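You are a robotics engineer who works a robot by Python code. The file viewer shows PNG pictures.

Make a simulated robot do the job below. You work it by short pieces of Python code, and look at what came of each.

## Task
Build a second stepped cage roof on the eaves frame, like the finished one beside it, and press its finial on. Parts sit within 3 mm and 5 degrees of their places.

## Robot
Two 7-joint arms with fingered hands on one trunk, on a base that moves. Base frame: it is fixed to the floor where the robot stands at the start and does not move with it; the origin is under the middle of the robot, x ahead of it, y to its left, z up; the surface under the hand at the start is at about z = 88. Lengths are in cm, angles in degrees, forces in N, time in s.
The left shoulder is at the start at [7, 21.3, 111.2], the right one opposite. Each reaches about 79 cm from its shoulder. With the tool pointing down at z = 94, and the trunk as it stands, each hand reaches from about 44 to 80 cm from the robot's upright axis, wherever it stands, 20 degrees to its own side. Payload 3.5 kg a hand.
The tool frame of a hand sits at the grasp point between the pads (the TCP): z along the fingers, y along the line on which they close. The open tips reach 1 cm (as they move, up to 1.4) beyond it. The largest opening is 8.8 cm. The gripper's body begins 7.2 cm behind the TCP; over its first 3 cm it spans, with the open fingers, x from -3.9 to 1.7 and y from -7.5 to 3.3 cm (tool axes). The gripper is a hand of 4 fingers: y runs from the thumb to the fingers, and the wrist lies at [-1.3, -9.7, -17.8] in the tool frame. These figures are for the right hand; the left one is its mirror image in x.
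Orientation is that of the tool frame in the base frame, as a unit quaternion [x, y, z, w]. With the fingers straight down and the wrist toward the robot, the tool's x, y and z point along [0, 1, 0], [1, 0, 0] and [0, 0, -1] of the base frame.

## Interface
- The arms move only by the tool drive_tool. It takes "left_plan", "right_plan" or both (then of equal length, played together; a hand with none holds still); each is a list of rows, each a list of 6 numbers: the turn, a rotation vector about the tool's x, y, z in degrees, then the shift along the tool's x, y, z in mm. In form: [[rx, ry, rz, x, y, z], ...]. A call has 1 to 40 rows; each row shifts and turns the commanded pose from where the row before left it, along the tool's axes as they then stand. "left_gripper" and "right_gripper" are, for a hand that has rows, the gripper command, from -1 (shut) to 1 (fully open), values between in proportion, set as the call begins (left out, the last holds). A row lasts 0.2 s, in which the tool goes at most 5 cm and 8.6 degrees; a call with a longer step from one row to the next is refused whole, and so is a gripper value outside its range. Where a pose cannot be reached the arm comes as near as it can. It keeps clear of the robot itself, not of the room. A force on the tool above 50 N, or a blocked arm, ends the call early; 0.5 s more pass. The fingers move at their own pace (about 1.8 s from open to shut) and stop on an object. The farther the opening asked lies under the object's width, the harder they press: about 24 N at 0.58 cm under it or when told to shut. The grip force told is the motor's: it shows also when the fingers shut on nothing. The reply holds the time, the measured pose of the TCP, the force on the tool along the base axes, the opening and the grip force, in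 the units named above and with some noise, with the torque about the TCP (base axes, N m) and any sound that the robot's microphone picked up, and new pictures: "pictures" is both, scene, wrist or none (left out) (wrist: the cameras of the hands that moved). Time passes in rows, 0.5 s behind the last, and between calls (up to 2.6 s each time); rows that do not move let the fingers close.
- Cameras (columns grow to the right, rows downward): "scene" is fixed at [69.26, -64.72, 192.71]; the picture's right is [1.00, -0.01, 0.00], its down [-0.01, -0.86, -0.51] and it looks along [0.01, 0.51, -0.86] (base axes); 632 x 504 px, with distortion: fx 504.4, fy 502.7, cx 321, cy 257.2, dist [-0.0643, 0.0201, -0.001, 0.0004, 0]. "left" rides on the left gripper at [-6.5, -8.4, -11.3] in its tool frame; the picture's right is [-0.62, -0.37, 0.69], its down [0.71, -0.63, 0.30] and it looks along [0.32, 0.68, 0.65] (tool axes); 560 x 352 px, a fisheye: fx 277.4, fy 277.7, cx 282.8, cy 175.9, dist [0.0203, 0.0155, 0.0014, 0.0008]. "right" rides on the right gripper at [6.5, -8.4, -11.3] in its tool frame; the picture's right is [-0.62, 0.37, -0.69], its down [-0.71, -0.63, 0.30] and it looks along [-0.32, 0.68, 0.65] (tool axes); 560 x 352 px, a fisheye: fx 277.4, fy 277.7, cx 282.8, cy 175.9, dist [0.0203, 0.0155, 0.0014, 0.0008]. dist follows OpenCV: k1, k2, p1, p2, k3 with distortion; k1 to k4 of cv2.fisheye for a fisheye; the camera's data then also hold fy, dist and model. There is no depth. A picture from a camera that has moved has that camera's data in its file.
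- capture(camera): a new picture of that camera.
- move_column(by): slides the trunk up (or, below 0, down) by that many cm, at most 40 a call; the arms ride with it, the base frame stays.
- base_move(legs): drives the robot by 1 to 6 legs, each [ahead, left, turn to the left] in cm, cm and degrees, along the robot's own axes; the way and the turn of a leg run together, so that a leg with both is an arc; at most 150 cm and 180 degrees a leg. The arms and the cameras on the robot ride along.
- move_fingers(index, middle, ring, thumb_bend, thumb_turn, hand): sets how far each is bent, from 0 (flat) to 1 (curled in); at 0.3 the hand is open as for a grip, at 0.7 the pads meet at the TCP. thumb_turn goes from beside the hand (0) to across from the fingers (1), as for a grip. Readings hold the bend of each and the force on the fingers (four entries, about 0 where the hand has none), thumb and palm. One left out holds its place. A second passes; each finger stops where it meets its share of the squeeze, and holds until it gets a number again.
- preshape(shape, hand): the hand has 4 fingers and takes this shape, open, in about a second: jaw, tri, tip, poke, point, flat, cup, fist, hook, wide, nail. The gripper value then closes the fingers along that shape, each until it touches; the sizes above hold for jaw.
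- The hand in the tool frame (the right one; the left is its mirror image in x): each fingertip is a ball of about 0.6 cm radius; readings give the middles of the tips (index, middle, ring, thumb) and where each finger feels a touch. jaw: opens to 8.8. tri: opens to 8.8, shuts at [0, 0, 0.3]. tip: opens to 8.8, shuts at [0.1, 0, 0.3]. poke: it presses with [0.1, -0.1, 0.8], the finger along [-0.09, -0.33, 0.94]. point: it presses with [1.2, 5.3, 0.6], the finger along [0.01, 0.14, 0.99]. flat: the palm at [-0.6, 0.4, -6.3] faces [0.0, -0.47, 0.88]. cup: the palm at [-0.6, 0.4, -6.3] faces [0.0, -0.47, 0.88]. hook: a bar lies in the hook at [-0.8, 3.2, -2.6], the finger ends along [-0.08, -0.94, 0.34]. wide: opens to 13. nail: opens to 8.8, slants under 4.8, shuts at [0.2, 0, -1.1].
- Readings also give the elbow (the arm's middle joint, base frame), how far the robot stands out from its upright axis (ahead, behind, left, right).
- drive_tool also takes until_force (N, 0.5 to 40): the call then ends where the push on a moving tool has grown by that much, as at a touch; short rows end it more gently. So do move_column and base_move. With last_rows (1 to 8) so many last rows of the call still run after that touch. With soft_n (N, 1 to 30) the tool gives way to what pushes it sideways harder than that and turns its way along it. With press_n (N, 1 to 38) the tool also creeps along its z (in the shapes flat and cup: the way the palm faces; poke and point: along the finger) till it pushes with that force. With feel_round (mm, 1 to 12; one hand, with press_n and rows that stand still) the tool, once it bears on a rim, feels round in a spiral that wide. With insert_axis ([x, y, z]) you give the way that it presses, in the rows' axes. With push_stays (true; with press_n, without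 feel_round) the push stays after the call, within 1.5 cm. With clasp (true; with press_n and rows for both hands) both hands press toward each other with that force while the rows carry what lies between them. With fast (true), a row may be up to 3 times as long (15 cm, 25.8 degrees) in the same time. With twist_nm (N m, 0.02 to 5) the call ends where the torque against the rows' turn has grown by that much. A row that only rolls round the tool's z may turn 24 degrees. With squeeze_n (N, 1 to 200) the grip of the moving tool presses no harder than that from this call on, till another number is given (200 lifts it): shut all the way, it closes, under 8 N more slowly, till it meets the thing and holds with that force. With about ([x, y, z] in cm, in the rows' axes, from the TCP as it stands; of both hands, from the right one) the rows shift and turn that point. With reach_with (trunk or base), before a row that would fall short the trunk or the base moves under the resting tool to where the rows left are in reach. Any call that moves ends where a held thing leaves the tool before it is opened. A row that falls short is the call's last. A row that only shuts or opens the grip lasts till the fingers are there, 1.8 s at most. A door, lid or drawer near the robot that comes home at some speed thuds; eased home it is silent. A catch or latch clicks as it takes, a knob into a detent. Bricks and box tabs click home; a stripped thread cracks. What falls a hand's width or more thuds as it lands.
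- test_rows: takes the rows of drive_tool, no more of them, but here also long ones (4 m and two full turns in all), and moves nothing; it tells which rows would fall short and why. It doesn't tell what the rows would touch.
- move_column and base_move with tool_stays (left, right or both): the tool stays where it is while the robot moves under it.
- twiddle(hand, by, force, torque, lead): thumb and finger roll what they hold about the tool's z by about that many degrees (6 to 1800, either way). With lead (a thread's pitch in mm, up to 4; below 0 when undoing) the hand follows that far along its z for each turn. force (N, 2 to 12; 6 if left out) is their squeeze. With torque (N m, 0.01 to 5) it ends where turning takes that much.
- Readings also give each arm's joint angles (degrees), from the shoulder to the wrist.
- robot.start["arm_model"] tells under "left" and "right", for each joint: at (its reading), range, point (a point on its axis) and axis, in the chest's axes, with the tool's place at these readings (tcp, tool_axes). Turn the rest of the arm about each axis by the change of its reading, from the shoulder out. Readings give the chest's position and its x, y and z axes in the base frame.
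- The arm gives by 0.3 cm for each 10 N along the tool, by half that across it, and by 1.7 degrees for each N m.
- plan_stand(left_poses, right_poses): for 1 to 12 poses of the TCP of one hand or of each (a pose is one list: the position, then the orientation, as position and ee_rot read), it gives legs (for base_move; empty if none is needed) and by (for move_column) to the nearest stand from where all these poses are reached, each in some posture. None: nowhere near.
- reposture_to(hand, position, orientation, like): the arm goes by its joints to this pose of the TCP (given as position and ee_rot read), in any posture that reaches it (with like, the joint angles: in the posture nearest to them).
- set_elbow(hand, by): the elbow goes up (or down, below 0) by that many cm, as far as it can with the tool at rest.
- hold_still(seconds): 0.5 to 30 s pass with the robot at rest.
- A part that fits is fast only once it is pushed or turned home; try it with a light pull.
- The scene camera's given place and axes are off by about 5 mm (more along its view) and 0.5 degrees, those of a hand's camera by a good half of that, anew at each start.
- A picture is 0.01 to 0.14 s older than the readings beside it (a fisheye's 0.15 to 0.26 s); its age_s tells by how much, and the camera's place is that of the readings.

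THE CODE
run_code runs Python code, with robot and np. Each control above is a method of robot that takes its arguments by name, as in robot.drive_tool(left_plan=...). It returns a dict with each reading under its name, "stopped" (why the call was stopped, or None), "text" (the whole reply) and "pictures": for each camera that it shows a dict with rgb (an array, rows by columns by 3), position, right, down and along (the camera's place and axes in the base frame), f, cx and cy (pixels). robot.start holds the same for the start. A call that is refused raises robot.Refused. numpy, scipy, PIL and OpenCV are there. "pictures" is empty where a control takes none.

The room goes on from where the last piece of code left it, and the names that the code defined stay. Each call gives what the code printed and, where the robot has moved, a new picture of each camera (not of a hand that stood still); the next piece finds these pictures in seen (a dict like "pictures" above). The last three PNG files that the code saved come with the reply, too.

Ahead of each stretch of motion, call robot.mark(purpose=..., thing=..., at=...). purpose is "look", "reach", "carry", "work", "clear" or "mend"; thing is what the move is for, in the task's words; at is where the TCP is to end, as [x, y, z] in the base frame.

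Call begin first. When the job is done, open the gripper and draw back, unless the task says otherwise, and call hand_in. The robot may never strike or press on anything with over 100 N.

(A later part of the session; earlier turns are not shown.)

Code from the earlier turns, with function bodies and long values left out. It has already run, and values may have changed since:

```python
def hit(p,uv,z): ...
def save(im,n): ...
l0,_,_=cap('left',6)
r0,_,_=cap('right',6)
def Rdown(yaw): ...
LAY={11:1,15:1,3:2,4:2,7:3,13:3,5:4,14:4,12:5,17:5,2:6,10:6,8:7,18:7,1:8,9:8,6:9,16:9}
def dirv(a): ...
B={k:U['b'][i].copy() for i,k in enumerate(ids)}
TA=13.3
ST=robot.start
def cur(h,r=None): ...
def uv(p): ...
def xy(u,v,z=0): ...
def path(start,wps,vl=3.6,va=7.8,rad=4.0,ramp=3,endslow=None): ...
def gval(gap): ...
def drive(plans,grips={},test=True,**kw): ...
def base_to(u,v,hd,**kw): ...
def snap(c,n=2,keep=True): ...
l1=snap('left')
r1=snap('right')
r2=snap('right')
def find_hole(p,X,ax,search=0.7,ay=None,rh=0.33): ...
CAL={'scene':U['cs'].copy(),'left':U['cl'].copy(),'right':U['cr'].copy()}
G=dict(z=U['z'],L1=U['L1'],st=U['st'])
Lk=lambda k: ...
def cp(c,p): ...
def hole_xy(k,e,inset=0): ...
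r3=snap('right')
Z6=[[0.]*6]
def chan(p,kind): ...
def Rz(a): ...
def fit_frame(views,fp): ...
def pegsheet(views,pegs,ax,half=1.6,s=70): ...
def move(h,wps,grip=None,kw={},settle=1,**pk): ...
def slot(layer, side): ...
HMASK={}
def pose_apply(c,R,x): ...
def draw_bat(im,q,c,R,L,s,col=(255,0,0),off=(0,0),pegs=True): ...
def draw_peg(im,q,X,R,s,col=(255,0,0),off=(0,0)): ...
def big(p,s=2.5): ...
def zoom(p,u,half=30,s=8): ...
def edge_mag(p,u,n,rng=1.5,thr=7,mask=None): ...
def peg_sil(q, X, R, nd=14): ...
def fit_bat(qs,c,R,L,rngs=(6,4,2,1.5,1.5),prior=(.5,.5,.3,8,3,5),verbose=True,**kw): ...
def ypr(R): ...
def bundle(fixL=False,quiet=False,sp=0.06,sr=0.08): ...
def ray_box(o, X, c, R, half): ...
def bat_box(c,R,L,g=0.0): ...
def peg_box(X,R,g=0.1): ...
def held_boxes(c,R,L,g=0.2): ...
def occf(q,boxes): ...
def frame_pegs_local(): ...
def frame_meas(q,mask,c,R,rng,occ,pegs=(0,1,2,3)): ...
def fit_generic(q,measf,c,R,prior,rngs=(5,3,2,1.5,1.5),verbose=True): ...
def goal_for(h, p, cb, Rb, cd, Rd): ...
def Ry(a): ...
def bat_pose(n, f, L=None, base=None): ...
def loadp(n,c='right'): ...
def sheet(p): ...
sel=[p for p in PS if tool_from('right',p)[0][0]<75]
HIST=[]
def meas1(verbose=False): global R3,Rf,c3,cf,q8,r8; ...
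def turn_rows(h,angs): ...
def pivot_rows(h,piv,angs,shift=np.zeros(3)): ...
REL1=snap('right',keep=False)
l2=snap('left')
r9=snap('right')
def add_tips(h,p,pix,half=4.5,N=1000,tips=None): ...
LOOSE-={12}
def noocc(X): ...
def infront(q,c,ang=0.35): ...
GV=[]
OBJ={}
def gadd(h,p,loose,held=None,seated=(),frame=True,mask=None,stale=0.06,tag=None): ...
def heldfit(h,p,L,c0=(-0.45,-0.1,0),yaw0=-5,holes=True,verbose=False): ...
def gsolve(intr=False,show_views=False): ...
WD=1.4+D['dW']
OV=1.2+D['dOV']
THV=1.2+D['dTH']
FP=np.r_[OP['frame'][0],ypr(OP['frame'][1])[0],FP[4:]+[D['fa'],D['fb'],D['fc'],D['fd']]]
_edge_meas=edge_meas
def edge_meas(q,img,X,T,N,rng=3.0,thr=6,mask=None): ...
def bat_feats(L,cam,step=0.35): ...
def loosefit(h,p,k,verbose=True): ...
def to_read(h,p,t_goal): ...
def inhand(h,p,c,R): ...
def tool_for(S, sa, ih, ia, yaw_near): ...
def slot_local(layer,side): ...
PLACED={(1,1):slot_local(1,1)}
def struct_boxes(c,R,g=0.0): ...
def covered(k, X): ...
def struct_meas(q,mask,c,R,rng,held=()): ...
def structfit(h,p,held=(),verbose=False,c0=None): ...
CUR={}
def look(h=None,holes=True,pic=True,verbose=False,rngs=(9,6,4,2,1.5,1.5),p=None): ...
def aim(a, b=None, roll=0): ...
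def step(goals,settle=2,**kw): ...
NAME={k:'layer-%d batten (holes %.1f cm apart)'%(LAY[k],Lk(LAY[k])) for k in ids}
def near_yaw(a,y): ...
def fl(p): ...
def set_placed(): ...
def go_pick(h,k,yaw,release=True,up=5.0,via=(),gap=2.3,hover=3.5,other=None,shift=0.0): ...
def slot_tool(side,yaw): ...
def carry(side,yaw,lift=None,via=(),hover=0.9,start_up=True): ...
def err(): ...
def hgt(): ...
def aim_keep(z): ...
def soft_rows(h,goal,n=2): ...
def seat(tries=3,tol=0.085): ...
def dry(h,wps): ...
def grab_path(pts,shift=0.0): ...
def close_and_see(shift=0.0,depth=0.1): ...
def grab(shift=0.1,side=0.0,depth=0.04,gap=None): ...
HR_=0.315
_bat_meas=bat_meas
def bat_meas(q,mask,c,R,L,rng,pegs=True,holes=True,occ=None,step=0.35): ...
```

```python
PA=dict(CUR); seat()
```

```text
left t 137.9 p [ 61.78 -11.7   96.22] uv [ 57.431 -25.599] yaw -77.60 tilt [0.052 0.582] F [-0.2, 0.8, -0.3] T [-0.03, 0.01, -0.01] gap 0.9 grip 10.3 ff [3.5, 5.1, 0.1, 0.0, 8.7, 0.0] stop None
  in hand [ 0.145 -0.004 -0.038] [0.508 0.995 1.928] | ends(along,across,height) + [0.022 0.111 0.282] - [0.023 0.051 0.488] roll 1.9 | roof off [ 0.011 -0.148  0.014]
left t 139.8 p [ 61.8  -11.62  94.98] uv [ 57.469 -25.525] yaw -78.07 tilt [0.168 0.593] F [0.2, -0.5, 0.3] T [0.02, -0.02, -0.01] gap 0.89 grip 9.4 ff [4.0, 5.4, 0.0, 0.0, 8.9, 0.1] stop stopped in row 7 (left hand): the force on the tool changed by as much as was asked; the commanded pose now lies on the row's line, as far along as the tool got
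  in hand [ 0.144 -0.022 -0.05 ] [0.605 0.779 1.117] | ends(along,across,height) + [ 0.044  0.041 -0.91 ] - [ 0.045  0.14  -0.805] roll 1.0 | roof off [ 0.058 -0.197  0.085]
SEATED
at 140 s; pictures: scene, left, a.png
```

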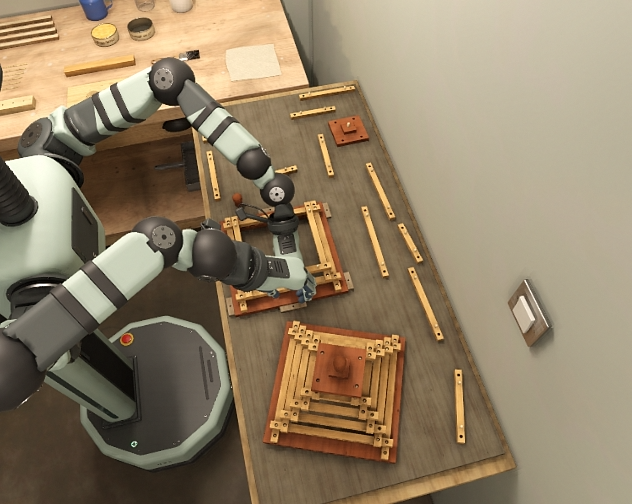

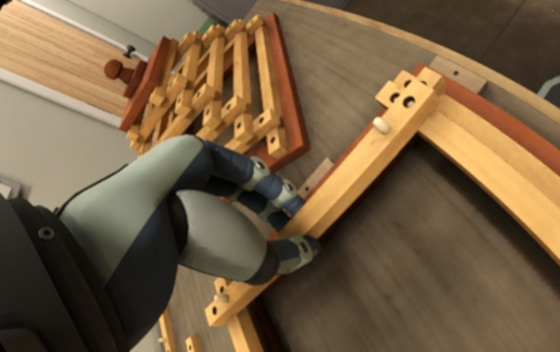

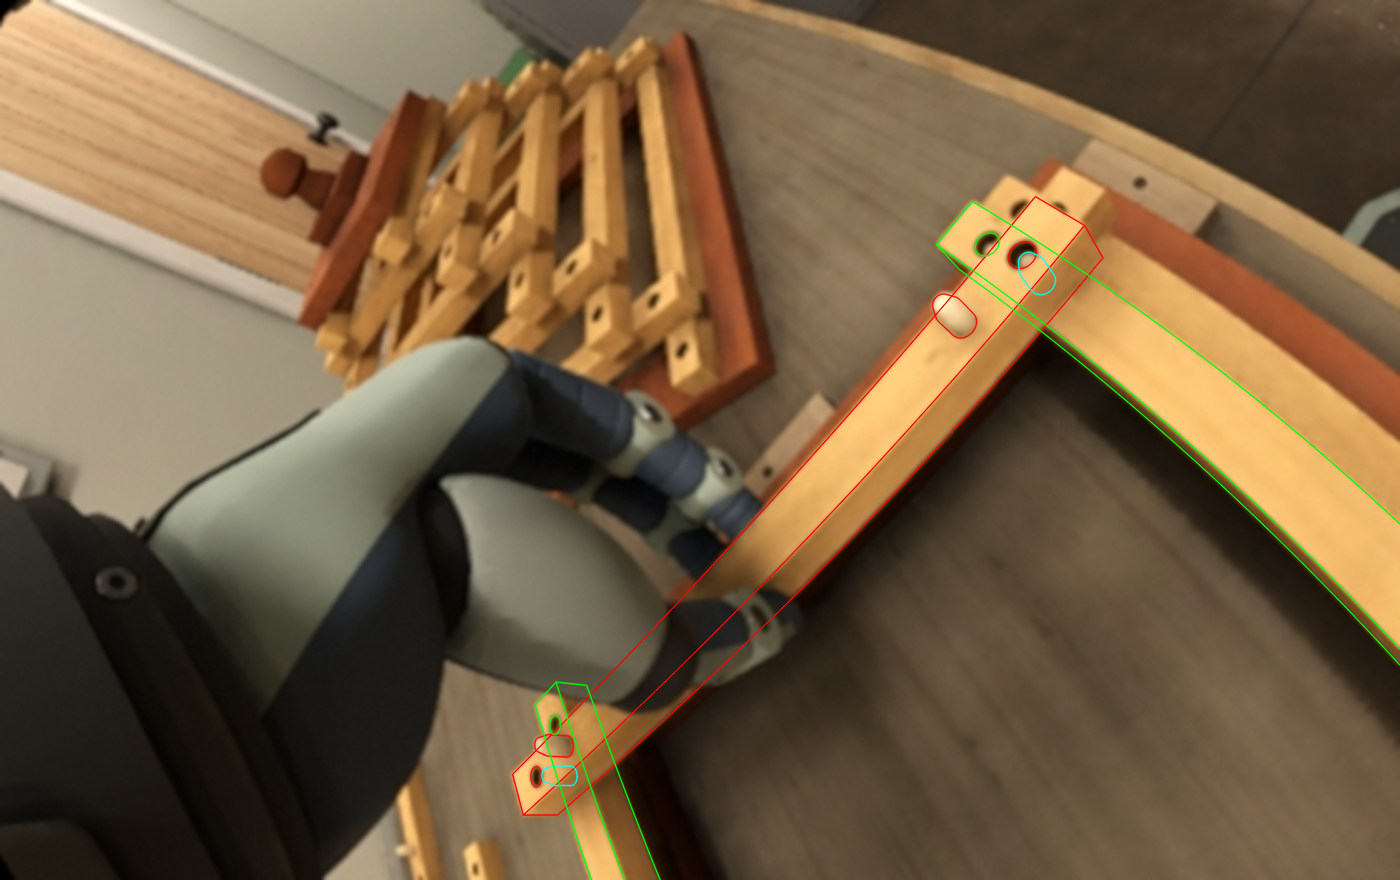

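```python
EB={'left':0.31,'right':0.31,'scene':0.31}
def edge_meas(q,img,X,T,N,rng=3.0,thr=6,mask=None):
    ok,u,n,b=_edge_meas(q,img,X,T,N,rng,thr,mask)
    return ok,u-n*(EB.get(q.get('cam'),0.31)+(0.06 if img is q.get('ch_red') else 0)),n,b
byt={p['t']:p for p in HIST if p.get('cam')=='left'}
SE=[(53.7,(1,-1),[1.219,-0.096,-0.006],[-1.08,0,0.2]),(72.2,(2,-1),[0.252,-0.044,-0.096],[0.09,-1.15,3.1]),(90.2,(2,1),[0.315,-0.254,-0.087],[-1.97,2.43,2.4]),(107.6,(3,-1),[-0.124,-0.097,-0.069],[-2.75,0.5,-0.4]),(122.5,(3,1),[-0.121,-0.251,-0.063],[0.05,0.54,1.0]),(139.8,(4,-1),[0.144,-0.022,-0.05],[0.6,0.78,1.1])]
def replay(SE,verbose=False):
    keep=dict(CUR); full=dict(PLACED); order=list(full); out=[]
    for t,sl,ih,ia in SE:
        PLACED.clear(); PLACED.update({k:full[k] for k in (order[:order.index(sl)] if sl in order else order)})
        CUR.update({'slot':sl,'in':(np.array(ih),np.array(ia))}); look('left',holes=False,pic=False,p=byt[t],rngs=(2,1.5,1.5),verbose=verbose); HIST.pop(); out.append(CUR['ends'])
    PLACED.clear(); PLACED.update(full); CUR.clear(); CUR.update(keep); print('mean',np.mean(out,0).ravel())
for eb in (0.31,0.42):
    EB['left']=eb; print(eb); replay(SE)
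```

```text
0.31
  in hand [ 1.221 -0.096 -0.007] [-1.083  0.005  0.216] | ends(along,across,height) + [-0.037 -0.067 -0.88 ] - [-0.037 -0.04  -0.808] roll -1.1 | roof off [-0.039 -0.095  0.15 ]
  in hand [ 0.251 -0.045 -0.097] [ 0.093 -1.153  3.115] | ends(along,across,height) + [-0.008  0.027 -0.916] - [-0.008  0.046 -0.897] roll 0.2 | roof off [ 0.145 -0.07   0.063]
  in hand [ 0.321 -0.256 -0.089] [-1.991  2.456  2.435] | ends(along,across,height) + [ 0.009  0.004 -0.925] - [ 0.009  0.034 -0.809] roll -0.1 | roof off [ 0.064 -0.018 -0.016]
  in hand [-0.122 -0.099 -0.07 ] [-2.759  0.515 -0.432] | ends(along,across,height) + [ 0.037 -0.033 -0.944] - [ 0.037  0.047 -0.842] roll 0.1 | roof off [-0.027  0.032  0.119]
  in hand [-0.119 -0.251 -0.063] [0.045 0.552 1.015] | ends(along,across,height) + [ 0.026  0.08  -0.926] - [ 0.027  0.151 -0.788] roll 1.1 | roof off [ 0.146 -0.121  0.012]
  in hand [ 0.144 -0.022 -0.05 ] [0.605 0.779 1.116] | ends(along,across,height) + [ 0.044  0.041 -0.91 ] - [ 0.045  0.14  -0.805] roll 1.0 | roof off [ 0.058 -0.197  0.085]
mean [ 0.012  0.009 -0.917  0.012  0.063 -0.825]
0.42
  in hand [ 1.218 -0.087  0.005] [-1.079 -0.01   0.89 ] | ends(along,across,height) + [-0.039 -0.051 -0.888] - [-0.039 -0.026 -0.813] roll -0.4 | roof off [-0.029 -0.093  0.147]
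  in hand [ 0.244 -0.032 -0.082] [ 0.141 -1.223  3.525] | ends(along,across,height) + [-0.011  0.022 -0.916] - [-0.011  0.036 -0.909] roll 0.7 | roof off [ 0.135 -0.069  0.053]
  in hand [ 0.309 -0.24  -0.07 ] [-1.934  2.365  2.777] | ends(along,across,height) + [ 0.005  0.015 -0.93 ] - [ 0.005  0.022 -0.833] roll 0.3 | roof off [ 0.063 -0.029 -0.018]
  in hand [-0.131 -0.082 -0.05 ] [-2.706  0.425 -0.125] | ends(along,across,height) + [ 0.033 -0.03  -0.95 ] - [ 0.033  0.037 -0.867] roll 0.4 | roof off [-0.02   0.035  0.114]
  in hand [-0.123 -0.234 -0.042] [0.097 0.468 1.41 ] | ends(along,across,height) + [ 0.027  0.069 -0.933] - [ 0.027  0.126 -0.809] roll 1.5 | roof off [ 0.138 -0.127  0.005]
  in hand [ 0.143 -0.006 -0.031] [0.656 0.7   1.538] | ends(along,across,height) + [ 0.047  0.049 -0.917] - [ 0.048  0.137 -0.819] roll 1.4 | roof off [ 0.058 -0.207  0.076]
mean [ 0.01   0.012 -0.922  0.01   0.055 -0.842]
at 140 s; pictures: none, as the robot has not moved
```

```python
EB['left']=0.31
print([(p['t'],p['cam']) for p in HIST if p.get('cam')=='left'])
ORDER=[(1,1),(1,-1),(2,-1),(2,1),(3,-1),(3,1),(4,-1)]
def gadd2(h,p,loose=(),held=None,placed=(),stale=0.06):
    q=cp(h,p); mask=HMASK[h]; items=[]; hb=[]
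    if held is not None:
        c,R,L=held; key=('held',len(GV)); OBJ[key]=(c,R); items.append((key,L,bat_meas(q,mask,c,R,L,1.5))); hb=held_boxes(c,R,L)
    if placed:
        full=dict(PLACED); PLACED.clear(); PLACED.update({k:full.get(k,slot_local(*k)) for k in placed})
        cf,Rf=structfit(h,p,hb); sb=struct_boxes(cf,Rf); top=max(k for k,s in placed)
        items.append(('frame',0,frame_meas(q,mask,cf,Rf,1.5,occf(q,hb+struct_boxes(cf,Rf,0.08)),())))
        for i,((k,s),(cl,Rl)) in enumerate(PLACED.items()):
            key=('seat',k,s); OBJ[key]=(FP[:3]+Rz(FP[3])@slot_local(k,s)[0],Rz(FP[3])@slot_local(k,s)[1])
            oc=occf(q,hb+[(a,b,hh+0.08) for j,(a,b,hh) in enumerate(sb) if j//3!=i])
            X,u,n,w,K=bat_meas(q,mask,cf+Rf@cl,Rf@Rl,Lk(k),1.5,holes=False,occ=oc,step=0.5)
            d=(X@Rl.T+cl)@Rf.T+cf-q['position']; D=np.linalg.norm(d,axis=1)
            kp=~np.isin(K,(2,4))&(d@q['along']>0.35*D)&(-d[:,2]/D>0.33)
            for e in (-1,1):
                if covered(k,cl+Rl@[e*(Lk(k)/2-G['st']),0,0]): kp&=~((K==6)&(X[:,0]*e>0))
            if kp.sum()>3: items.append((key,Lk(k),[a[kp] for a in (X,u,n,w,K)]))
        PLACED.clear(); PLACED.update(full)
    for k in loose:
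        key=('loose',k); OBJ.setdefault(key,(np.r_[B[k][:2],G['z']],Rz(B[k][2]))); L=Lk(LAY[k]); c,R=OBJ[key]
        if not infront(q,c): continue
        c,R=fit_generic(q,lambda c,R,g:bat_meas(q,mask,c,R,L,g,occ=occf(q,hb)),np.r_[c[:2],G['z']],R,(.3,.3,.1,.2,.2,.3),rngs=(5,3,2,1.5),verbose=False)
        m=bat_meas(q,mask,c,R,L,1.5,occ=occf(q,hb)); kp=~np.isin(m[4],(2,4)); items.append((key,L,[a[kp] for a in m]))
    GV.append(dict(cam=h,p=p,items=items,stale=stale)); print(p['t'],[(k,len(m[0])) for k,L,m in items])
# rebuild the set with the present dimensions
GV.clear(); OBJ.clear()
for p,h,lo in ((l0,'left',[6,7,8,11,13]),(l1,'left',[6,8,11,13,15,16]),(r0,'right',[13]),(r1,'right',[13,15,16])):
    p['cam']=h; p.setdefault('t',0); gadd(h,p,lo,tag=h)
gadd2('right',r2,[13,15,16],stale=0.3); gadd2('right',r3,[13,15],stale=0.3)
for i in (0,1,3,4):
    sel[i]['cam']='right'; sel[i]['t']=i; gadd('right',sel[i],[11,13],held=(*heldfit('right',sel[i],Lk(1)),Lk(1)),tag='h')
gadd2('right',REL1,[11,13],placed=ORDER[:1]); gadd2('right',r9,[13,16,17],placed=ORDER[:1]); gadd2('left',l2,[11,7,6],placed=ORDER[:1])
for t,lo in ((59.8,[4,5,6,7]),(78.7,[3,2,6]),(95.7,[7,8,6,5]),(112.8,[13,16]),(128.5,[5,6,8])): gadd2('left',byt[t],lo)
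for t,n,ih,ia in ((50.9,1,[1.193,-0.044,-0.044],-1.2),(68.4,2,[0.307,-0.114,-0.099],-0.8),(87.0,3,[0.327,-0.198,-0.017],-2),(87.7,3,[0.334,-0.211,-0.035],-2),(104.4,4,[-0.126,-0.064,-0.044],-2.6),(105.1,4,[-0.126,-0.064,-0.044],-2.6),(119.6,5,[-0.132,-0.228,-0.027],0.2),(137.2,6,[0.148,-0.008,-0.047],0.5)):
    L=Lk(ORDER[n][0]); gadd2('left',byt[t],held=(*heldfit('left',byt[t],L,ih,ia),L),placed=ORDER[:n])
g1=gsolve(False); g2=gsolve(True)
```

```text
[(49.0, 'left'), (50.9, 'left'), (51.9, 'left'), (53.7, 'left'), (59.8, 'left'), (62.8, 'left'), (68.4, 'left'), (69.1, 'left'), (69.8, 'left'), (70.4, 'left'), (72.2, 'left'), (78.7, 'left'), (82.5, 'left'), (87.0, 'left'), (87.7, 'left'), (88.4, 'left'), (90.2, 'left'), (95.7, 'left'), (99.6, 'left'), (104.4, 'left'), (105.1, 'left'), (105.8, 'left'), (107.6, 'left'), (112.8, 'left'), (116.6, 'left'), (119.6, 'left'), (120.2, 'left'), (120.9, 'left'), (122.5, 'left'), (122.5, 'left'), (128.5, 'left'), (131.6, 'left'), (137.2, 'left'), (137.2, 'left'), (137.9, 'left'), (139.8, 'left')]
left [('frame', 214), (('loose', 6), 59), (('loose', 7), 87), (('loose', 8), 72), (('loose', 11), 106), (('loose', 13), 96)]
left [('frame', 123), (('loose', 6), 60), (('loose', 8), 71), (('loose', 11), 110), (('loose', 13), 97), (('loose', 15), 106), (('loose', 16), 58)]
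right [('frame', 227), (('loose', 13), 59)]
right [('frame', 86), (('loose', 13), 96), (('loose', 15), 107), (('loose', 16), 61)]
7.7 [(('loose', 13), 117), (('loose', 15), 178), (('loose', 16), 88)]
9.1 [(('loose', 13), 95), (('loose', 15), 150)]
h [(('held', 6), 193), ('frame', 58), (('loose', 11), 57), (('loose', 13), 65)]
h [(('held', 7), 193), ('frame', 59), (('loose', 11), 65), (('loose', 13), 61)]
h [(('held', 8), 196), ('frame', 54), (('loose', 11), 56), (('loose', 13), 61)]
h [(('held', 9), 202), ('frame', 49), (('loose', 11), 38), (('loose', 13), 63)]
30.7 [('frame', 68), (('seat', 1, 1), 116), (('loose', 11), 44), (('loose', 13), 90)]
36.7 [('frame', 117), (('seat', 1, 1), 120), (('loose', 13), 145), (('loose', 16), 83), (('loose', 17), 122)]
36.7 [('frame', 141), (('seat', 1, 1), 71), (('loose', 11), 150), (('loose', 7), 35), (('loose', 6), 61)]
59.8 [(('loose', 4), 138), (('loose', 5), 111), (('loose', 6), 63), (('loose', 7), 91)]
78.7 [(('loose', 3), 135), (('loose', 2), 135), (('loose', 6), 92)]
95.7 [(('loose', 7), 124), (('loose', 8), 63), (('loose', 6), 73), (('loose', 5), 52)]
112.8 [(('loose', 13), 128), (('loose', 16), 97)]
128.5 [(('loose', 5), 110), (('loose', 6), 80), (('loose', 8), 101)]
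50.9 [(('held', 18), 185), ('frame', 108), (('seat', 1, 1), 82)]
68.4 [(('held', 19), 170), ('frame', 46), (('seat', 1, 1), 9), (('seat', 1, -1), 33)]
87.0 [(('held', 20), 173), ('frame', 103), (('seat', 1, 1), 11), (('seat', 1, -1), 90), (('seat', 2, -1), 78)]
87.7 [(('held', 21), 171), ('frame', 102), (('seat', 1, 1), 9), (('seat', 1, -1), 90), (('seat', 2, -1), 82)]
104.4 [(('held', 22), 136), ('frame', 77), (('seat', 1, 1), 74), (('seat', 1, -1), 101), (('seat', 2, -1), 109), (('seat', 2, 1), 29)]
105.1 [(('held', 23), 139), ('frame', 76), (('seat', 1, 1), 74), (('seat', 1, -1), 96), (('seat', 2, -1), 110), (('seat', 2, 1), 24)]
119.6 [(('held', 24), 161), ('frame', 14), (('seat', 2, -1), 35), (('seat', 2, 1), 15)]
137.2 [(('held', 25), 141), ('frame', 21), (('seat', 1, -1), 16), (('seat', 2, -1), 6), (('seat', 3, -1), 41), (('seat', 3, 1), 11)]
cost 2482.5300961874077 n 10329
{'dW': '0.009+-0.002', 'dOV': '0.004+-0.002', 'dTH': '-0.006+-0.004', 'pr': '-0.000+-0.001', 'ph': '-0.002+-0.004', 'pin': '-0.001+-0.002', 'fa': '-0.019+-0.006', 'fb': '-0.005+-0.004', 'fc': '-0.018+-0.005', 'fd': '-0.004+-0.004', 'bl': '0.001+-0.009', 'br': '0.027+-0.026', 'z': '-0.022+-0.058', 'dzf': '-0.000+-0.000', 'layer': '0.012+-0.004'}
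right [ 0.034  0.046  0.055 -0.028  0.017  0.052 -0.     0.    -0.    -0.   ] [0.04  0.032 0.054 0.039 0.03  0.036 0.    0.    0.    0.   ]
left [ 0.046 -0.032  0.046 -0.009 -0.02   0.074 -0.    -0.     0.     0.   ] [0.04  0.027 0.048 0.036 0.026 0.034 0.    0.    0.    0.   ]
frame [60.107 -3.785 90.283] [12.974  0.     0.   ]
('held', 18) [49.899 -6.123 92.727] [102.752   0.056   0.928]
('held', 19) [ 62.243 -13.433  94.303] [13.039  0.078  1.95 ]
('held', 20) [57.686  5.814 94.451] [11.15   1.124  3.145]
('held', 21) [57.959  5.879 94.082] [12.576  0.841  2.439]
('held', 22) [51.534 -5.79  95.669] [102.959   0.199   0.95 ]
('held', 23) [51.384 -5.588 95.186] [102.95    0.217   0.622]
('held', 24) [68.881 -1.7   95.75 ] [103.471  -0.348   1.887]
('held', 25) [ 62.199 -11.487  97.024] [13.881  0.727  2.023]
('held', 6) [70.267 -1.563 93.801] [97.332  0.177  1.339]
('held', 7) [70.678 -1.322 93.009] [103.02   -0.33    1.301]
('held', 8) [70.493 -1.466 92.742] [106.197  -0.775  -2.656]
('held', 9) [70.554 -1.448 92.801] [102.231  -0.11    1.71 ]
('seat', 1, -1) [49.606 -6.193 91.495] [102.879   0.      0.   ]
('seat', 1, 1) [70.621 -1.358 91.495] [102.952   0.      0.   ]
('seat', 2, -1) [ 62.311 -13.384  92.708] [-166.971    0.       0.   ]
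('seat', 2, 1) [57.915  5.851 92.708] [-166.944    0.       0.   ]
('seat', 3, -1) [51.339 -5.779 93.92 ] [103.04   0.     0.  ]
('seat', 3, 1) [69.134 -1.749 93.92 ] [102.33   0.     0.  ]
cost 2605.4668417958046 n 10329
{'dW': '0.007+-0.002', 'dOV': '0.003+-0.002', 'dTH': '-0.007+-0.004', 'pr': '-0.000+-0.001', 'ph': '-0.003+-0.004', 'pin': '-0.000+-0.002', 'fa': '-0.018+-0.006', 'fb': '-0.004+-0.004', 'fc': '-0.016+-0.005', 'fd': '0.001+-0.004', 'bl': '0.012+-0.009', 'br': '0.042+-0.026', 'z': '0.013+-0.058', 'dzf': '-0.000+-0.000', 'layer': '0.012+-0.004'}
right [-0.032  0.054  0.044 -0.01   0.141  0.04   0.002 -0.18   0.196 -0.003] [0.041 0.033 0.058 0.077 0.069 0.038 0.001 0.367 0.421 0.   ]
left [ 0.029 -0.046  0.066 -0.109 -0.036  0.044 -0.002 -0.056  0.322  0.001] [0.04  0.028 0.05  0.055 0.056 0.035 0.001 0.296 0.273 0.   ]
frame [60.108 -3.788 90.318] [13.016  0.     0.   ]
('held', 18) [49.9   -6.126 92.754] [102.818   0.043   0.992]
('held', 19) [ 62.249 -13.441  94.337] [13.106  0.059  2.003]
('held', 20) [57.733  5.812 94.449] [11.209  1.122  3.135]
('held', 21) [57.946  5.878 94.114] [12.683  0.798  2.499]
('held', 22) [51.534 -5.795 95.699] [103.025   0.182   0.995]
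('held', 23) [51.383 -5.594 95.216] [103.017   0.204   0.673]
('held', 24) [68.88  -1.703 95.782] [103.543  -0.375   1.936]
('held', 25) [ 62.207 -11.499  97.051] [13.964  0.709  2.057]
('held', 6) [70.261 -1.553 93.823] [97.372  0.216  1.219]
('held', 7) [70.675 -1.31  93.032] [103.06   -0.289   1.187]
('held', 8) [70.487 -1.454 92.768] [106.238  -0.722  -2.768]
('held', 9) [70.551 -1.436 92.823] [102.263  -0.059   1.584]
('seat', 1, -1) [49.603 -6.205 91.53 ] [102.94   0.     0.  ]
('seat', 1, 1) [70.619 -1.359 91.53 ] [103.009   0.      0.   ]
('seat', 2, -1) [ 62.319 -13.389  92.741] [-166.964    0.       0.   ]
('seat', 2, 1) [57.901  5.845 92.741] [-166.919    0.       0.   ]
('seat', 3, -1) [51.342 -5.8   93.953] [103.076   0.      0.   ]
('seat', 3, 1) [69.124 -1.748 93.953] [102.411   0.      0.   ]
at 140 s; pictures: none, as the robot has not moved
```

```python
x,D,OP,cr_,cl_=g1
CAL['right']=CAL['right']+cr_[:6]; CAL['left']=CAL['left']+cl_[:6]
WD+=D['dW']; OV+=D['dOV']; THV+=D['dTH']; G['z']+=D['z']; TH=1.205
FP=np.r_[OP['frame'][0],ypr(OP['frame'][1])[0],FP[4:]+[D['fa'],D['fb'],D['fc'],D['fd']]]
for k in PLACED: PLACED[k]=slot_local(*k)
for k,(c,R) in OP.items():
    if k[0]=='loose': B[k[1]]=np.r_[c[:2],ypr(R)[0]]
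    if k[0]=='seat':
        cl,Rl=slot_local(k[1],k[2]); print(k,Rz(FP[3]).T@(c-FP[:3])-cl,(ypr(Rz(FP[3]).T@R@Rl.T)[0]))
replay(SE)
for t,k in ((62.8,4),(82.5,3),(99.6,7),(116.6,13),(131.6,5)):
    c,R=heldfit('left',byt[t],Lk(LAY[k]),(0,-0.1,0),0); print(k,ypr(R),c[2])
```

```text
('seat', 1, -1) [0.026 0.012 0.007] -0.0950083356154047
('seat', 1, 1) [-0.009  0.005  0.007] -0.021855491472975372
('seat', 2, -1) [-0.008  0.051  0.015] 0.05486429162393426
('seat', 2, 1) [ 0.027 -0.017  0.015] 0.0822987247768364
('seat', 3, -1) [0.007 0.026 0.022] 0.06597522064796565
('seat', 3, 1) [ 0.253 -0.042  0.022] -0.6445288476817547
  in hand [ 1.188 -0.055  0.046] [-1.097 -0.095  0.639] | ends(along,across,height) + [-0.044 -0.075 -0.882] - [-0.044 -0.067 -0.837] roll -0.7 | roof off [-0.074 -0.063  0.128]
  in hand [ 0.218 -0.004 -0.044] [ 0.085 -1.258  3.432] | ends(along,across,height) + [-0.009  0.027 -0.918] - [-0.009  0.036 -0.919] roll 0.5 | roof off [ 0.069 -0.046  0.037]
  in hand [ 0.286 -0.213 -0.033] [-1.99   2.335  2.742] | ends(along,across,height) + [ 0.003  0.007 -0.925] - [ 0.003  0.017 -0.851] roll 0.2 | roof off [-0.017  0.004 -0.047]
  in hand [-0.155 -0.055 -0.013] [-2.755  0.393 -0.132] | ends(along,across,height) + [ 0.028 -0.031 -0.958] - [ 0.028  0.031 -0.884] roll 0.3 | roof off [-0.051  0.074  0.09 ]
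  in hand [-0.149 -0.209 -0.008] [0.034 0.448 1.339] | ends(along,across,height) + [ 0.026  0.091 -0.931] - [ 0.027  0.154 -0.808] roll 1.4 | roof off [ 0.134 -0.071 -0.025]
  in hand [0.114 0.02  0.006] [0.6   0.67  1.441] | ends(along,across,height) + [ 0.043  0.035 -0.915] - [ 0.044  0.13  -0.828] roll 1.3 | roof off [-0.015 -0.168  0.045]
mean [ 0.008  0.009 -0.921  0.008  0.05  -0.854]
4 [123.649   0.139  -0.101] 90.31770905200648
3 [106.135   0.042   1.277] 90.3127874690491
7 [94.397 -0.053 -0.326] 90.31031063243925
13 [103.006   0.078   0.221] 90.43532304391837
5 [104.576   0.128   0.071] 90.20240037189058
at 140 s; pictures: none, as the robot has not moved
```

```python
def release(up=6.0,gap=2.3,wps=(),other=None):
    h=CUR['h']; p0,R0=cur(h); set_placed()
    robot.mark(purpose='clear',thing=CUR['name'],at=fl(wps[-1][0] if wps else p0+[0,0,up]))
    drive({h:Z6},{h:gval(gap)},test=False)
    plans={h:path(cur(h),[(p0+[0,0,up],R0)]+list(wps),rad=3.5)}
    if other: plans.update(other)
    drive(plans)
B[14]=np.array([82.65,0.15,-78.8])
release(6,wps=[(xy(66,-20,102),Rdown(-5))])
robot.mark(purpose='reach',thing=NAME[14],at=fl(np.r_[B[14][:2],G['z']]))
base_to(16.3,-17.7,TA)
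go_pick('left',14,12,release=False)
```

```text
left t 141.5 p [ 61.81 -11.6   94.97] uv [ 57.484 -25.508] yaw -78.07 tilt [0.168 0.593] F [0.3, 0.7, 0.4] T [0.03, -0.04, 0.02] gap 2.41 grip 0.1 ff [0.0, 0.0, 0.0, 0.1, 0.1, 0.0] stop None
left t 144.8 p [ 68.82  -4.2  101.95] uv [ 66.008 -19.919] yaw -4.94 tilt [ 0.148 -0.331] F [0.1, -0.4, 0.6] T [-0.01, -0.03, -0.01] gap 2.41 grip 0.0 ff [0.1, 0.1, 0.0, 0.0, 0.1, 0.0] stop None
leg [ 8.8 -0.  -0.2] base [20.11, -13.7, 13.1] [ 16.419 -17.959] None
left t 148.5 p [82.87  0.12 94.03] uv [ 80.675 -18.947] yaw 11.28 tilt [ 0.089 -0.073] F [-0.1, -0.1, -0.1] T [0.03, -0.01, -0.01] gap 2.41 grip 0.0 ff [0.0, 0.1, 0.0, 0.0, 0.0, 0.0] stop None
loose 14 [82.638  0.147 90.167] [-78.644   0.037   0.022] was [ 82.65   0.15 -78.8 ]
at 149 s; pictures: scene, right, left, a.png
```

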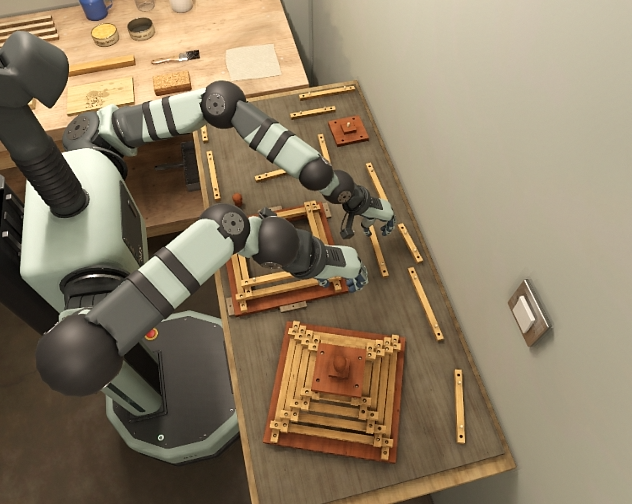

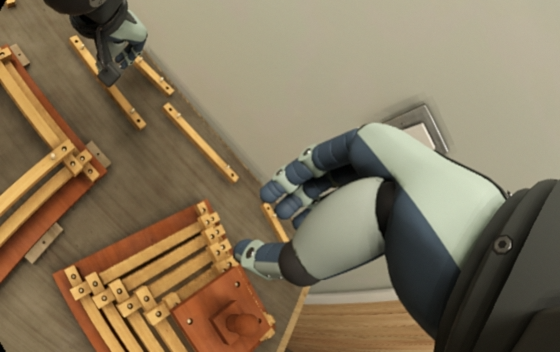

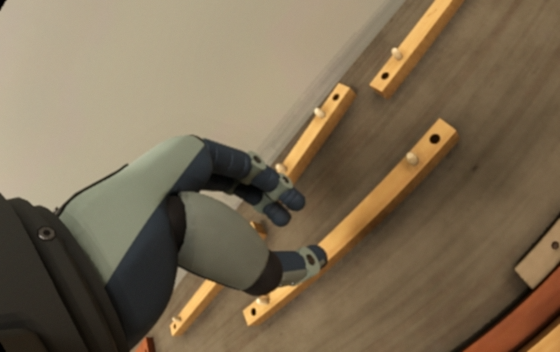

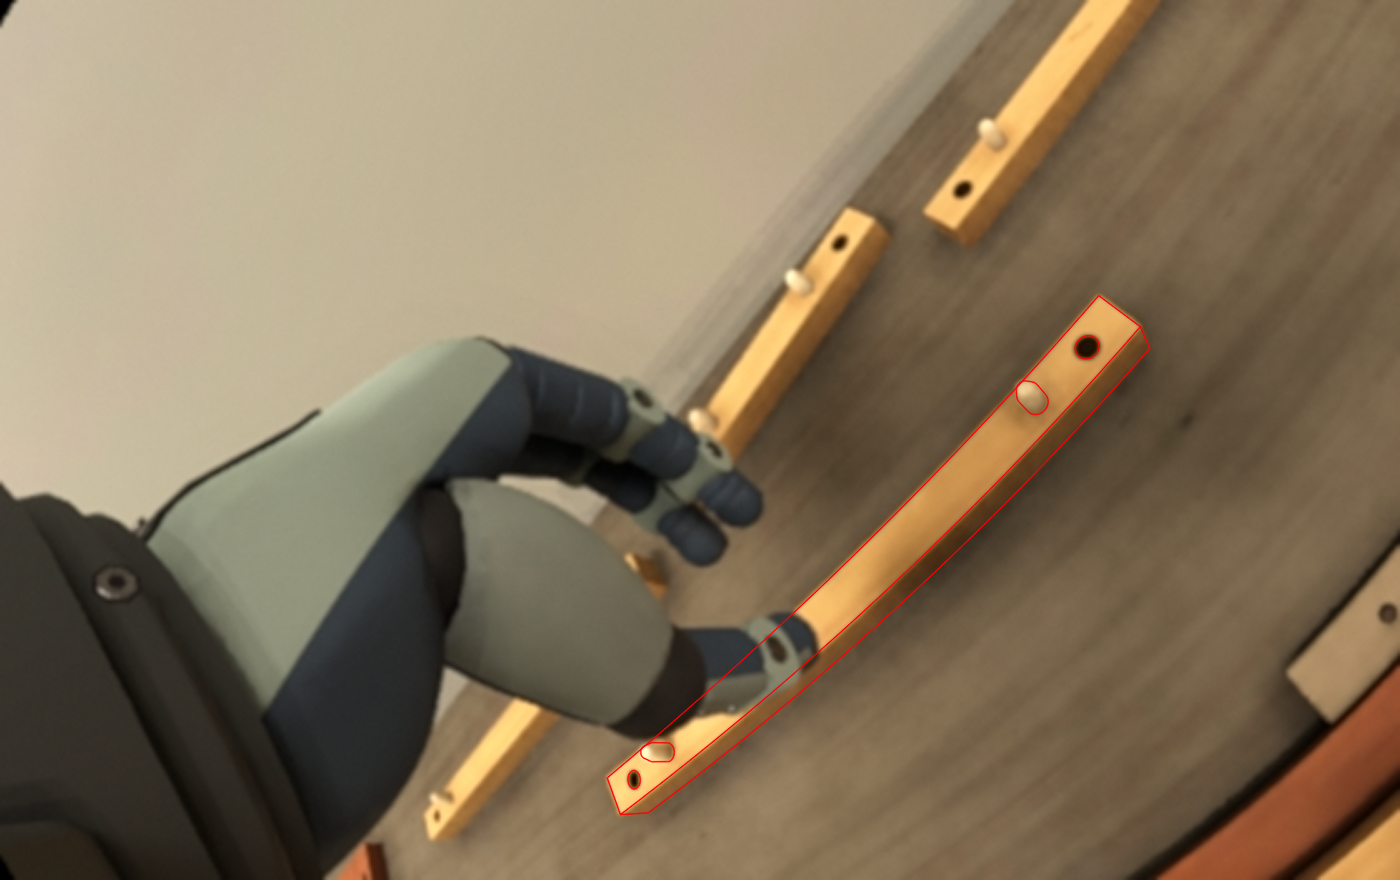

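```python
if grab(depth=0.0):
    carry(1,-77,lift=10)
    if err()<1 and hgt()>0.3: seat()
```

```text
left t 150.4 p [82.64  0.39 90.15] uv [ 80.513 -18.632] yaw 11.28 tilt [0. 0.] F [-0.1, 0.5, 2.6] T [0.06, -0.02, 0.03] gap 2.42 grip 0.1 ff [0.0, 2.0, 0.0, 0.0, 0.1, 0.1] stop None
left t 151.5 p [82.64  0.41 90.17] uv [ 80.518 -18.612] yaw 11.28 tilt [0. 0.] F [0.8, -0.3, 2.1] T [0.01, -0.04, -0.01] gap 1.16 grip 10.0 ff [3.1, 0.3, 0.1, 0.0, 1.2, 0.1] stop None
  in hand [-0.271 -0.2    0.042] [ 0.254 -0.084  0.238] [[-0.81, 0.92, 0.32], [0.71, 1.0, 0.37], [2.12, -0.53, -4.67], [0.0, -1.52, 0.23]]
left t 156.6 p [58.51  4.   96.76] uv [57.861 -9.567] yaw -77.26 tilt [-0.215 -0.139] F [-0.1, -1.0, -0.4] T [-0.01, 0.0, -0.01] gap 1.01 grip 10.8 ff [4.0, 4.6, 0.0, 0.1, 8.5, 0.0] stop None
  in hand [-0.235 -0.09   0.001] [ 1.359 -0.284  0.836] | ends(along,across,height) + [0.006 0.217 0.961] - [ 0.01  -0.165  0.944] roll 0.5 | roof off [-0.016 -0.141  0.006]
left t 157.5 p [58.61  3.69 96.21] uv [57.887 -9.892] yaw -78.41 tilt [-0.251  0.205] F [-0.5, 0.3, -0.5] T [0.04, 0.0, -0.01] gap 1.01 grip 10.0 ff [4.2, 4.5, 0.0, 0.1, 8.5, 0.1] stop None
  in hand [-0.233 -0.092 -0.002] [ 1.33  -0.239  0.907] | ends(along,across,height) + [ 0.029 -0.188  0.324] - [ 0.029 -0.138  0.235] roll 0.5 | roof off [ 0.041 -0.222 -0.053]
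left t 158.1 p [58.42  3.94 96.22] uv [57.76  -9.605] yaw -78.41 tilt [-0.137  0.216] F [-0.1, -0.1, 1.1] T [-0.03, 0.01, 0.02] gap 1.01 grip 10.5 ff [4.7, 4.5, 0.1, 0.0, 9.3, 0.0] stop None
  in hand [-0.224 -0.102 -0.008] [1.422 0.12  0.671] | ends(along,across,height) + [-0.044 -0.001  0.219] - [-0.043 -0.074  0.288] roll 0.3 | roof off [ 0.123 -0.154  0.001]
left t 160.0 p [58.56  4.03 95.08] uv [57.916 -9.55 ] yaw -78.41 tilt [-0.137  0.216] F [0.2, -0.4, -0.1] T [0.0, -0.03, 0.03] gap 1.15 grip 9.6 ff [4.4, 5.1, 0.0, 0.0, 9.2, 0.0] stop stopped in row 7 (left hand): the force on the tool changed by as much as was asked; the commanded pose now lies on the row's line, as far along as the tool got
  in hand [-0.219 -0.122 -0.06 ] [0.844 0.261 1.011] | ends(along,across,height) + [-0.008  0.02  -0.934] - [-0.008  0.115 -0.842] roll 0.7 | roof off [-0.045 -0.114 -0.175]
SEATED
at 160 s; pictures: scene, left, a.png
```

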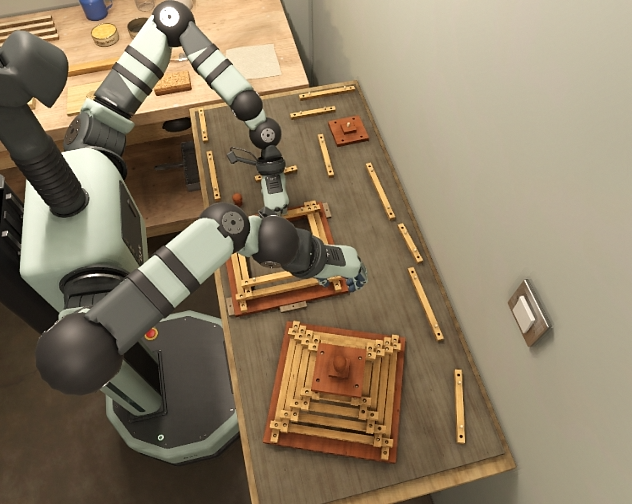

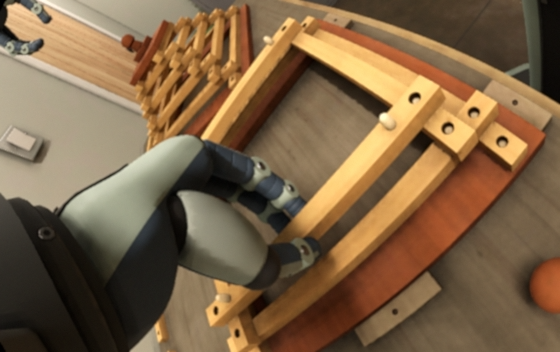

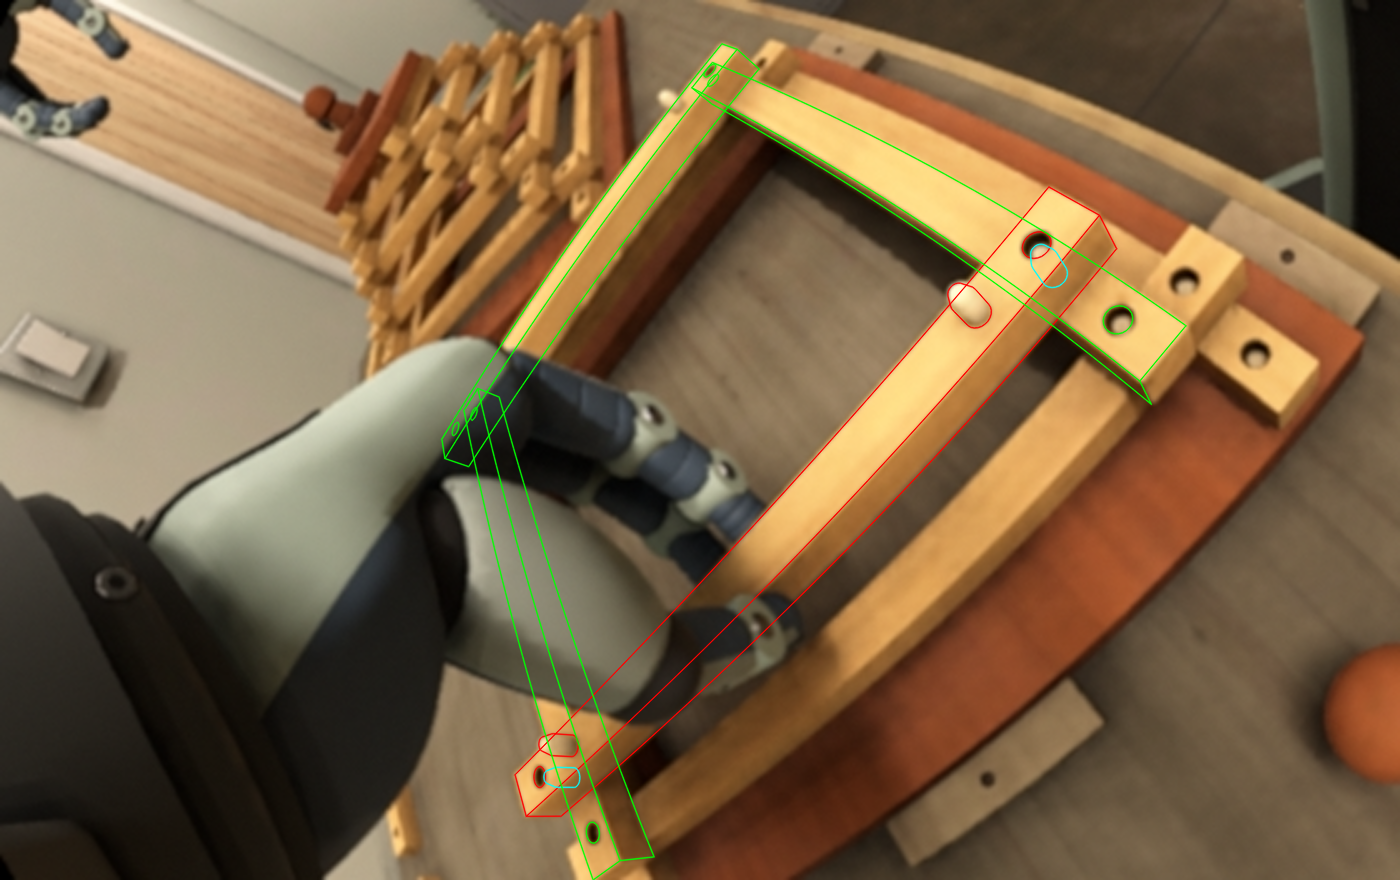

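```python
sN=snap('scene',4,keep=False); q=cp('scene',sN); LOOSE|={12}
for k in sorted(LOOSE):
    f=[find_hole(q,hole_xy(k,e),dirv(B[k][2]),0.9) for e in (0,1)]
    print(k,uv(B[k]),[None if a is None else a[1] for a in f])
    if k==12 and all(a is not None for a in f):
        a,b=[hit(q,a[0],G['z'])[0] for a in f]; B[12]=np.r_[((a+b)/2)[:2],np.degrees(np.arctan2(*(b-a)[[1,0]]))]; print(B[12])
set_placed(); go_pick('left',12,13,up=5.5)
```

```text
1 [44.772 30.639] [array([-0.018,  0.001]), array([0.043, 0.001])]
2 [45.228 11.239] [array([-0.031, -0.062]), array([-0.087, -0.033])]
6 [61.492  7.576] [array([-0.042,  0.111]), array([-0.057,  0.063])]
8 [75.828 10.722] [array([-0.087, -0.087]), array([-0.147, -0.07 ])]
9 [76.244 27.643] [array([ 0.004, -0.014]), array([-0.015, -0.001])]
10 [82.232 35.173] [array([-0.003, -0.016]), array([-0.001, -0.935])]
11 [67.156 -1.605] [None, None]
12 [86.036 -4.28 ] [array([0.028, 0.075]), array([0.017, 0.657])]
[ 85.074  15.691 -74.342]
16 [ 88.677 -21.706] [array([-0.114, -0.034]), array([-0.148, -0.002])]
17 [ 86.681 -37.728] [array([-0.079, -0.004]), array([-0.075,  0.048])]
18 [ 85.693 -61.408] [array([0.007, 0.007]), array([ 0.017, -0.008])]
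left t 161.5 p [58.52  4.03 94.87] uv [57.878 -9.541] yaw -78.41 tilt [-0.137  0.216] F [-0.2, 0.4, 0.6] T [0.02, -0.01, 0.0] gap 2.38 grip 0.2 ff [0.1, 0.0, 0.0, 0.0, 0.0, 0.0] stop None
left t 166.1 p [85.09 15.79 93.66] uv [86.44  -4.208] yaw 15.69 tilt [0.069 0.091] F [-0.3, 0.1, -0.5] T [0.0, -0.01, 0.0] gap 2.43 grip 0.0 ff [0.0, 0.0, 0.0, 0.0, 0.1, 0.0] stop None
loose 12 [85.134 15.555 90.314] [-74.446   0.076   0.074] was [ 85.074  15.691 -74.342]
at 166 s; pictures: scene, left, a.png
```

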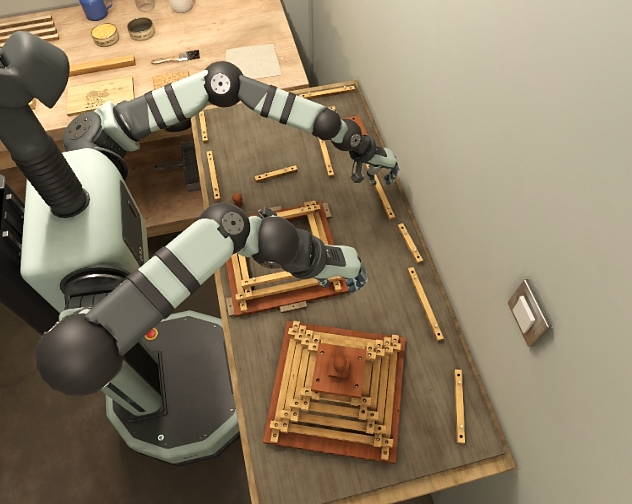

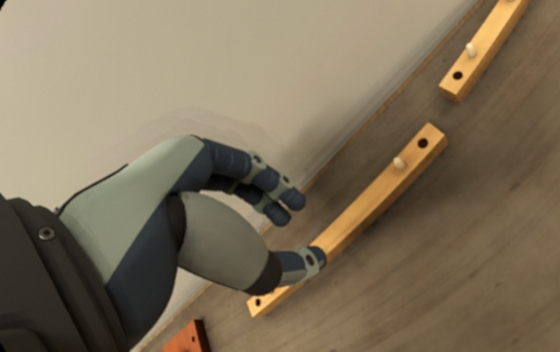

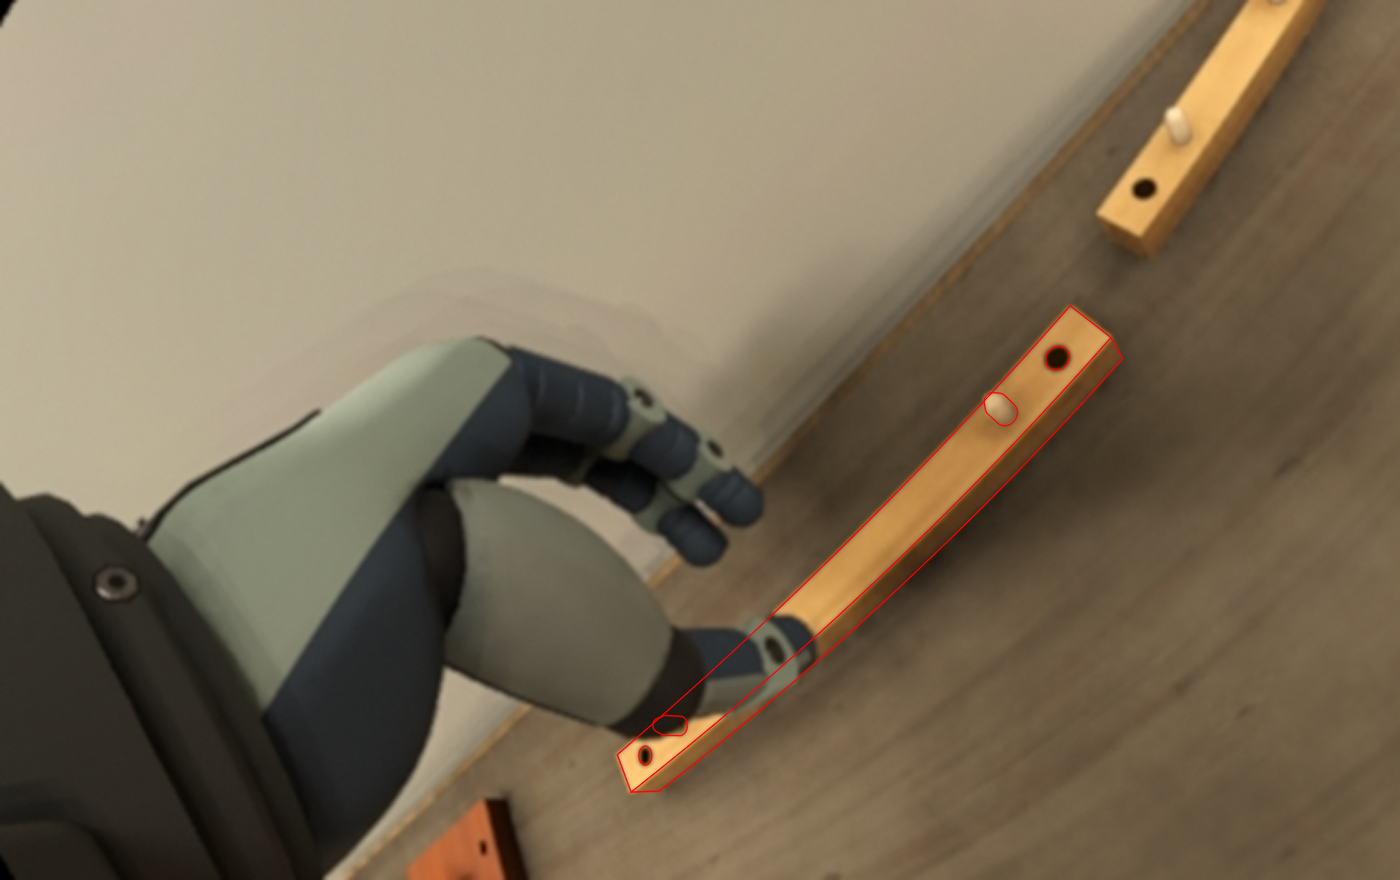

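```python
if grab(depth=0.0,shift=-0.1):
    carry(1,13,lift=10.5)
    look(p=CUR['p'],verbose=True,pic=False,rngs=(3,2,1.5)); HIST.pop()
```

```text
left t 168.3 p [85.38 15.48 90.36] uv [86.651 -4.577] yaw 15.69 tilt [0.069 0.091] F [0.6, -0.1, 0.2] T [-0.01, 0.05, -0.01] gap 2.43 grip 0.0 ff [0.0, 0.0, 0.0, 0.0, 0.0, 0.1] stop None
left t 169.6 p [85.37 15.45 90.34] uv [86.635 -4.604] yaw 15.53 tilt [0.069 0.091] F [0.8, 0.2, -0.4] T [0.01, 0.0, 0.0] gap 1.05 grip 9.6 ff [3.6, 4.7, 0.1, 0.1, 8.3, 0.0] stop None
  in hand [ 0.164 -0.122  0.081] [0.103 0.059 0.741] [[-0.67, 0.96, 0.31], [0.79, 0.98, 0.42], [2.08, -0.58, -4.9], [0.01, -1.21, 0.25]]
left t 173.5 p [67.03 -2.06 98.13] uv [ 64.758 -17.425] yaw 12.91 tilt [-0.985  0.052] F [0.0, 0.8, 0.0] T [0.02, 0.02, 0.0] gap 0.99 grip 9.8 ff [4.1, 5.0, 0.1, 0.0, 9.1, 0.0] stop None
  in hand [ 0.188 -0.087  0.041] [ 0.332 -0.796  1.762] | ends(along,across,height) + [0.012 0.15  1.167] - [ 0.016 -0.002  0.877] roll 0.6 | roof off [-0.028  0.205  0.175]
   k0:n20 -0.07/0.11 k1:n35 0.01/0.05 k2:n26 -0.03/0.17 k3:n10 0.18/0.18 k4:n4 -0.64/0.64 k5:n4 -0.02/0.02 k6:n19 -0.01/0.19
   x [ 0.     0.     0.    -0.003  0.002 -0.001] sd [0.005 0.011 0.015 0.264 0.117 0.089]
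   k0:n51 0.26/0.30 k1:n35 0.21/0.21 k3:n10 0.04/0.07 k6:n9 -0.09/0.10 k7:n22 0.50/0.50 k8:n3 -0.34/0.34
   x [ 0.019  0.206  0.175 -0.231  0.004 -0.228] sd [0.013 0.004 0.009 0.042 0.056 0.034]
  in hand [ 0.188 -0.087  0.041] [ 0.331 -0.794  1.759] | ends(along,across,height) + [0.012 0.15  1.167] - [ 0.016 -0.002  0.878] roll 0.6 | roof off [-0.028  0.205  0.175]
at 174 s; pictures: scene, left, a.png
```

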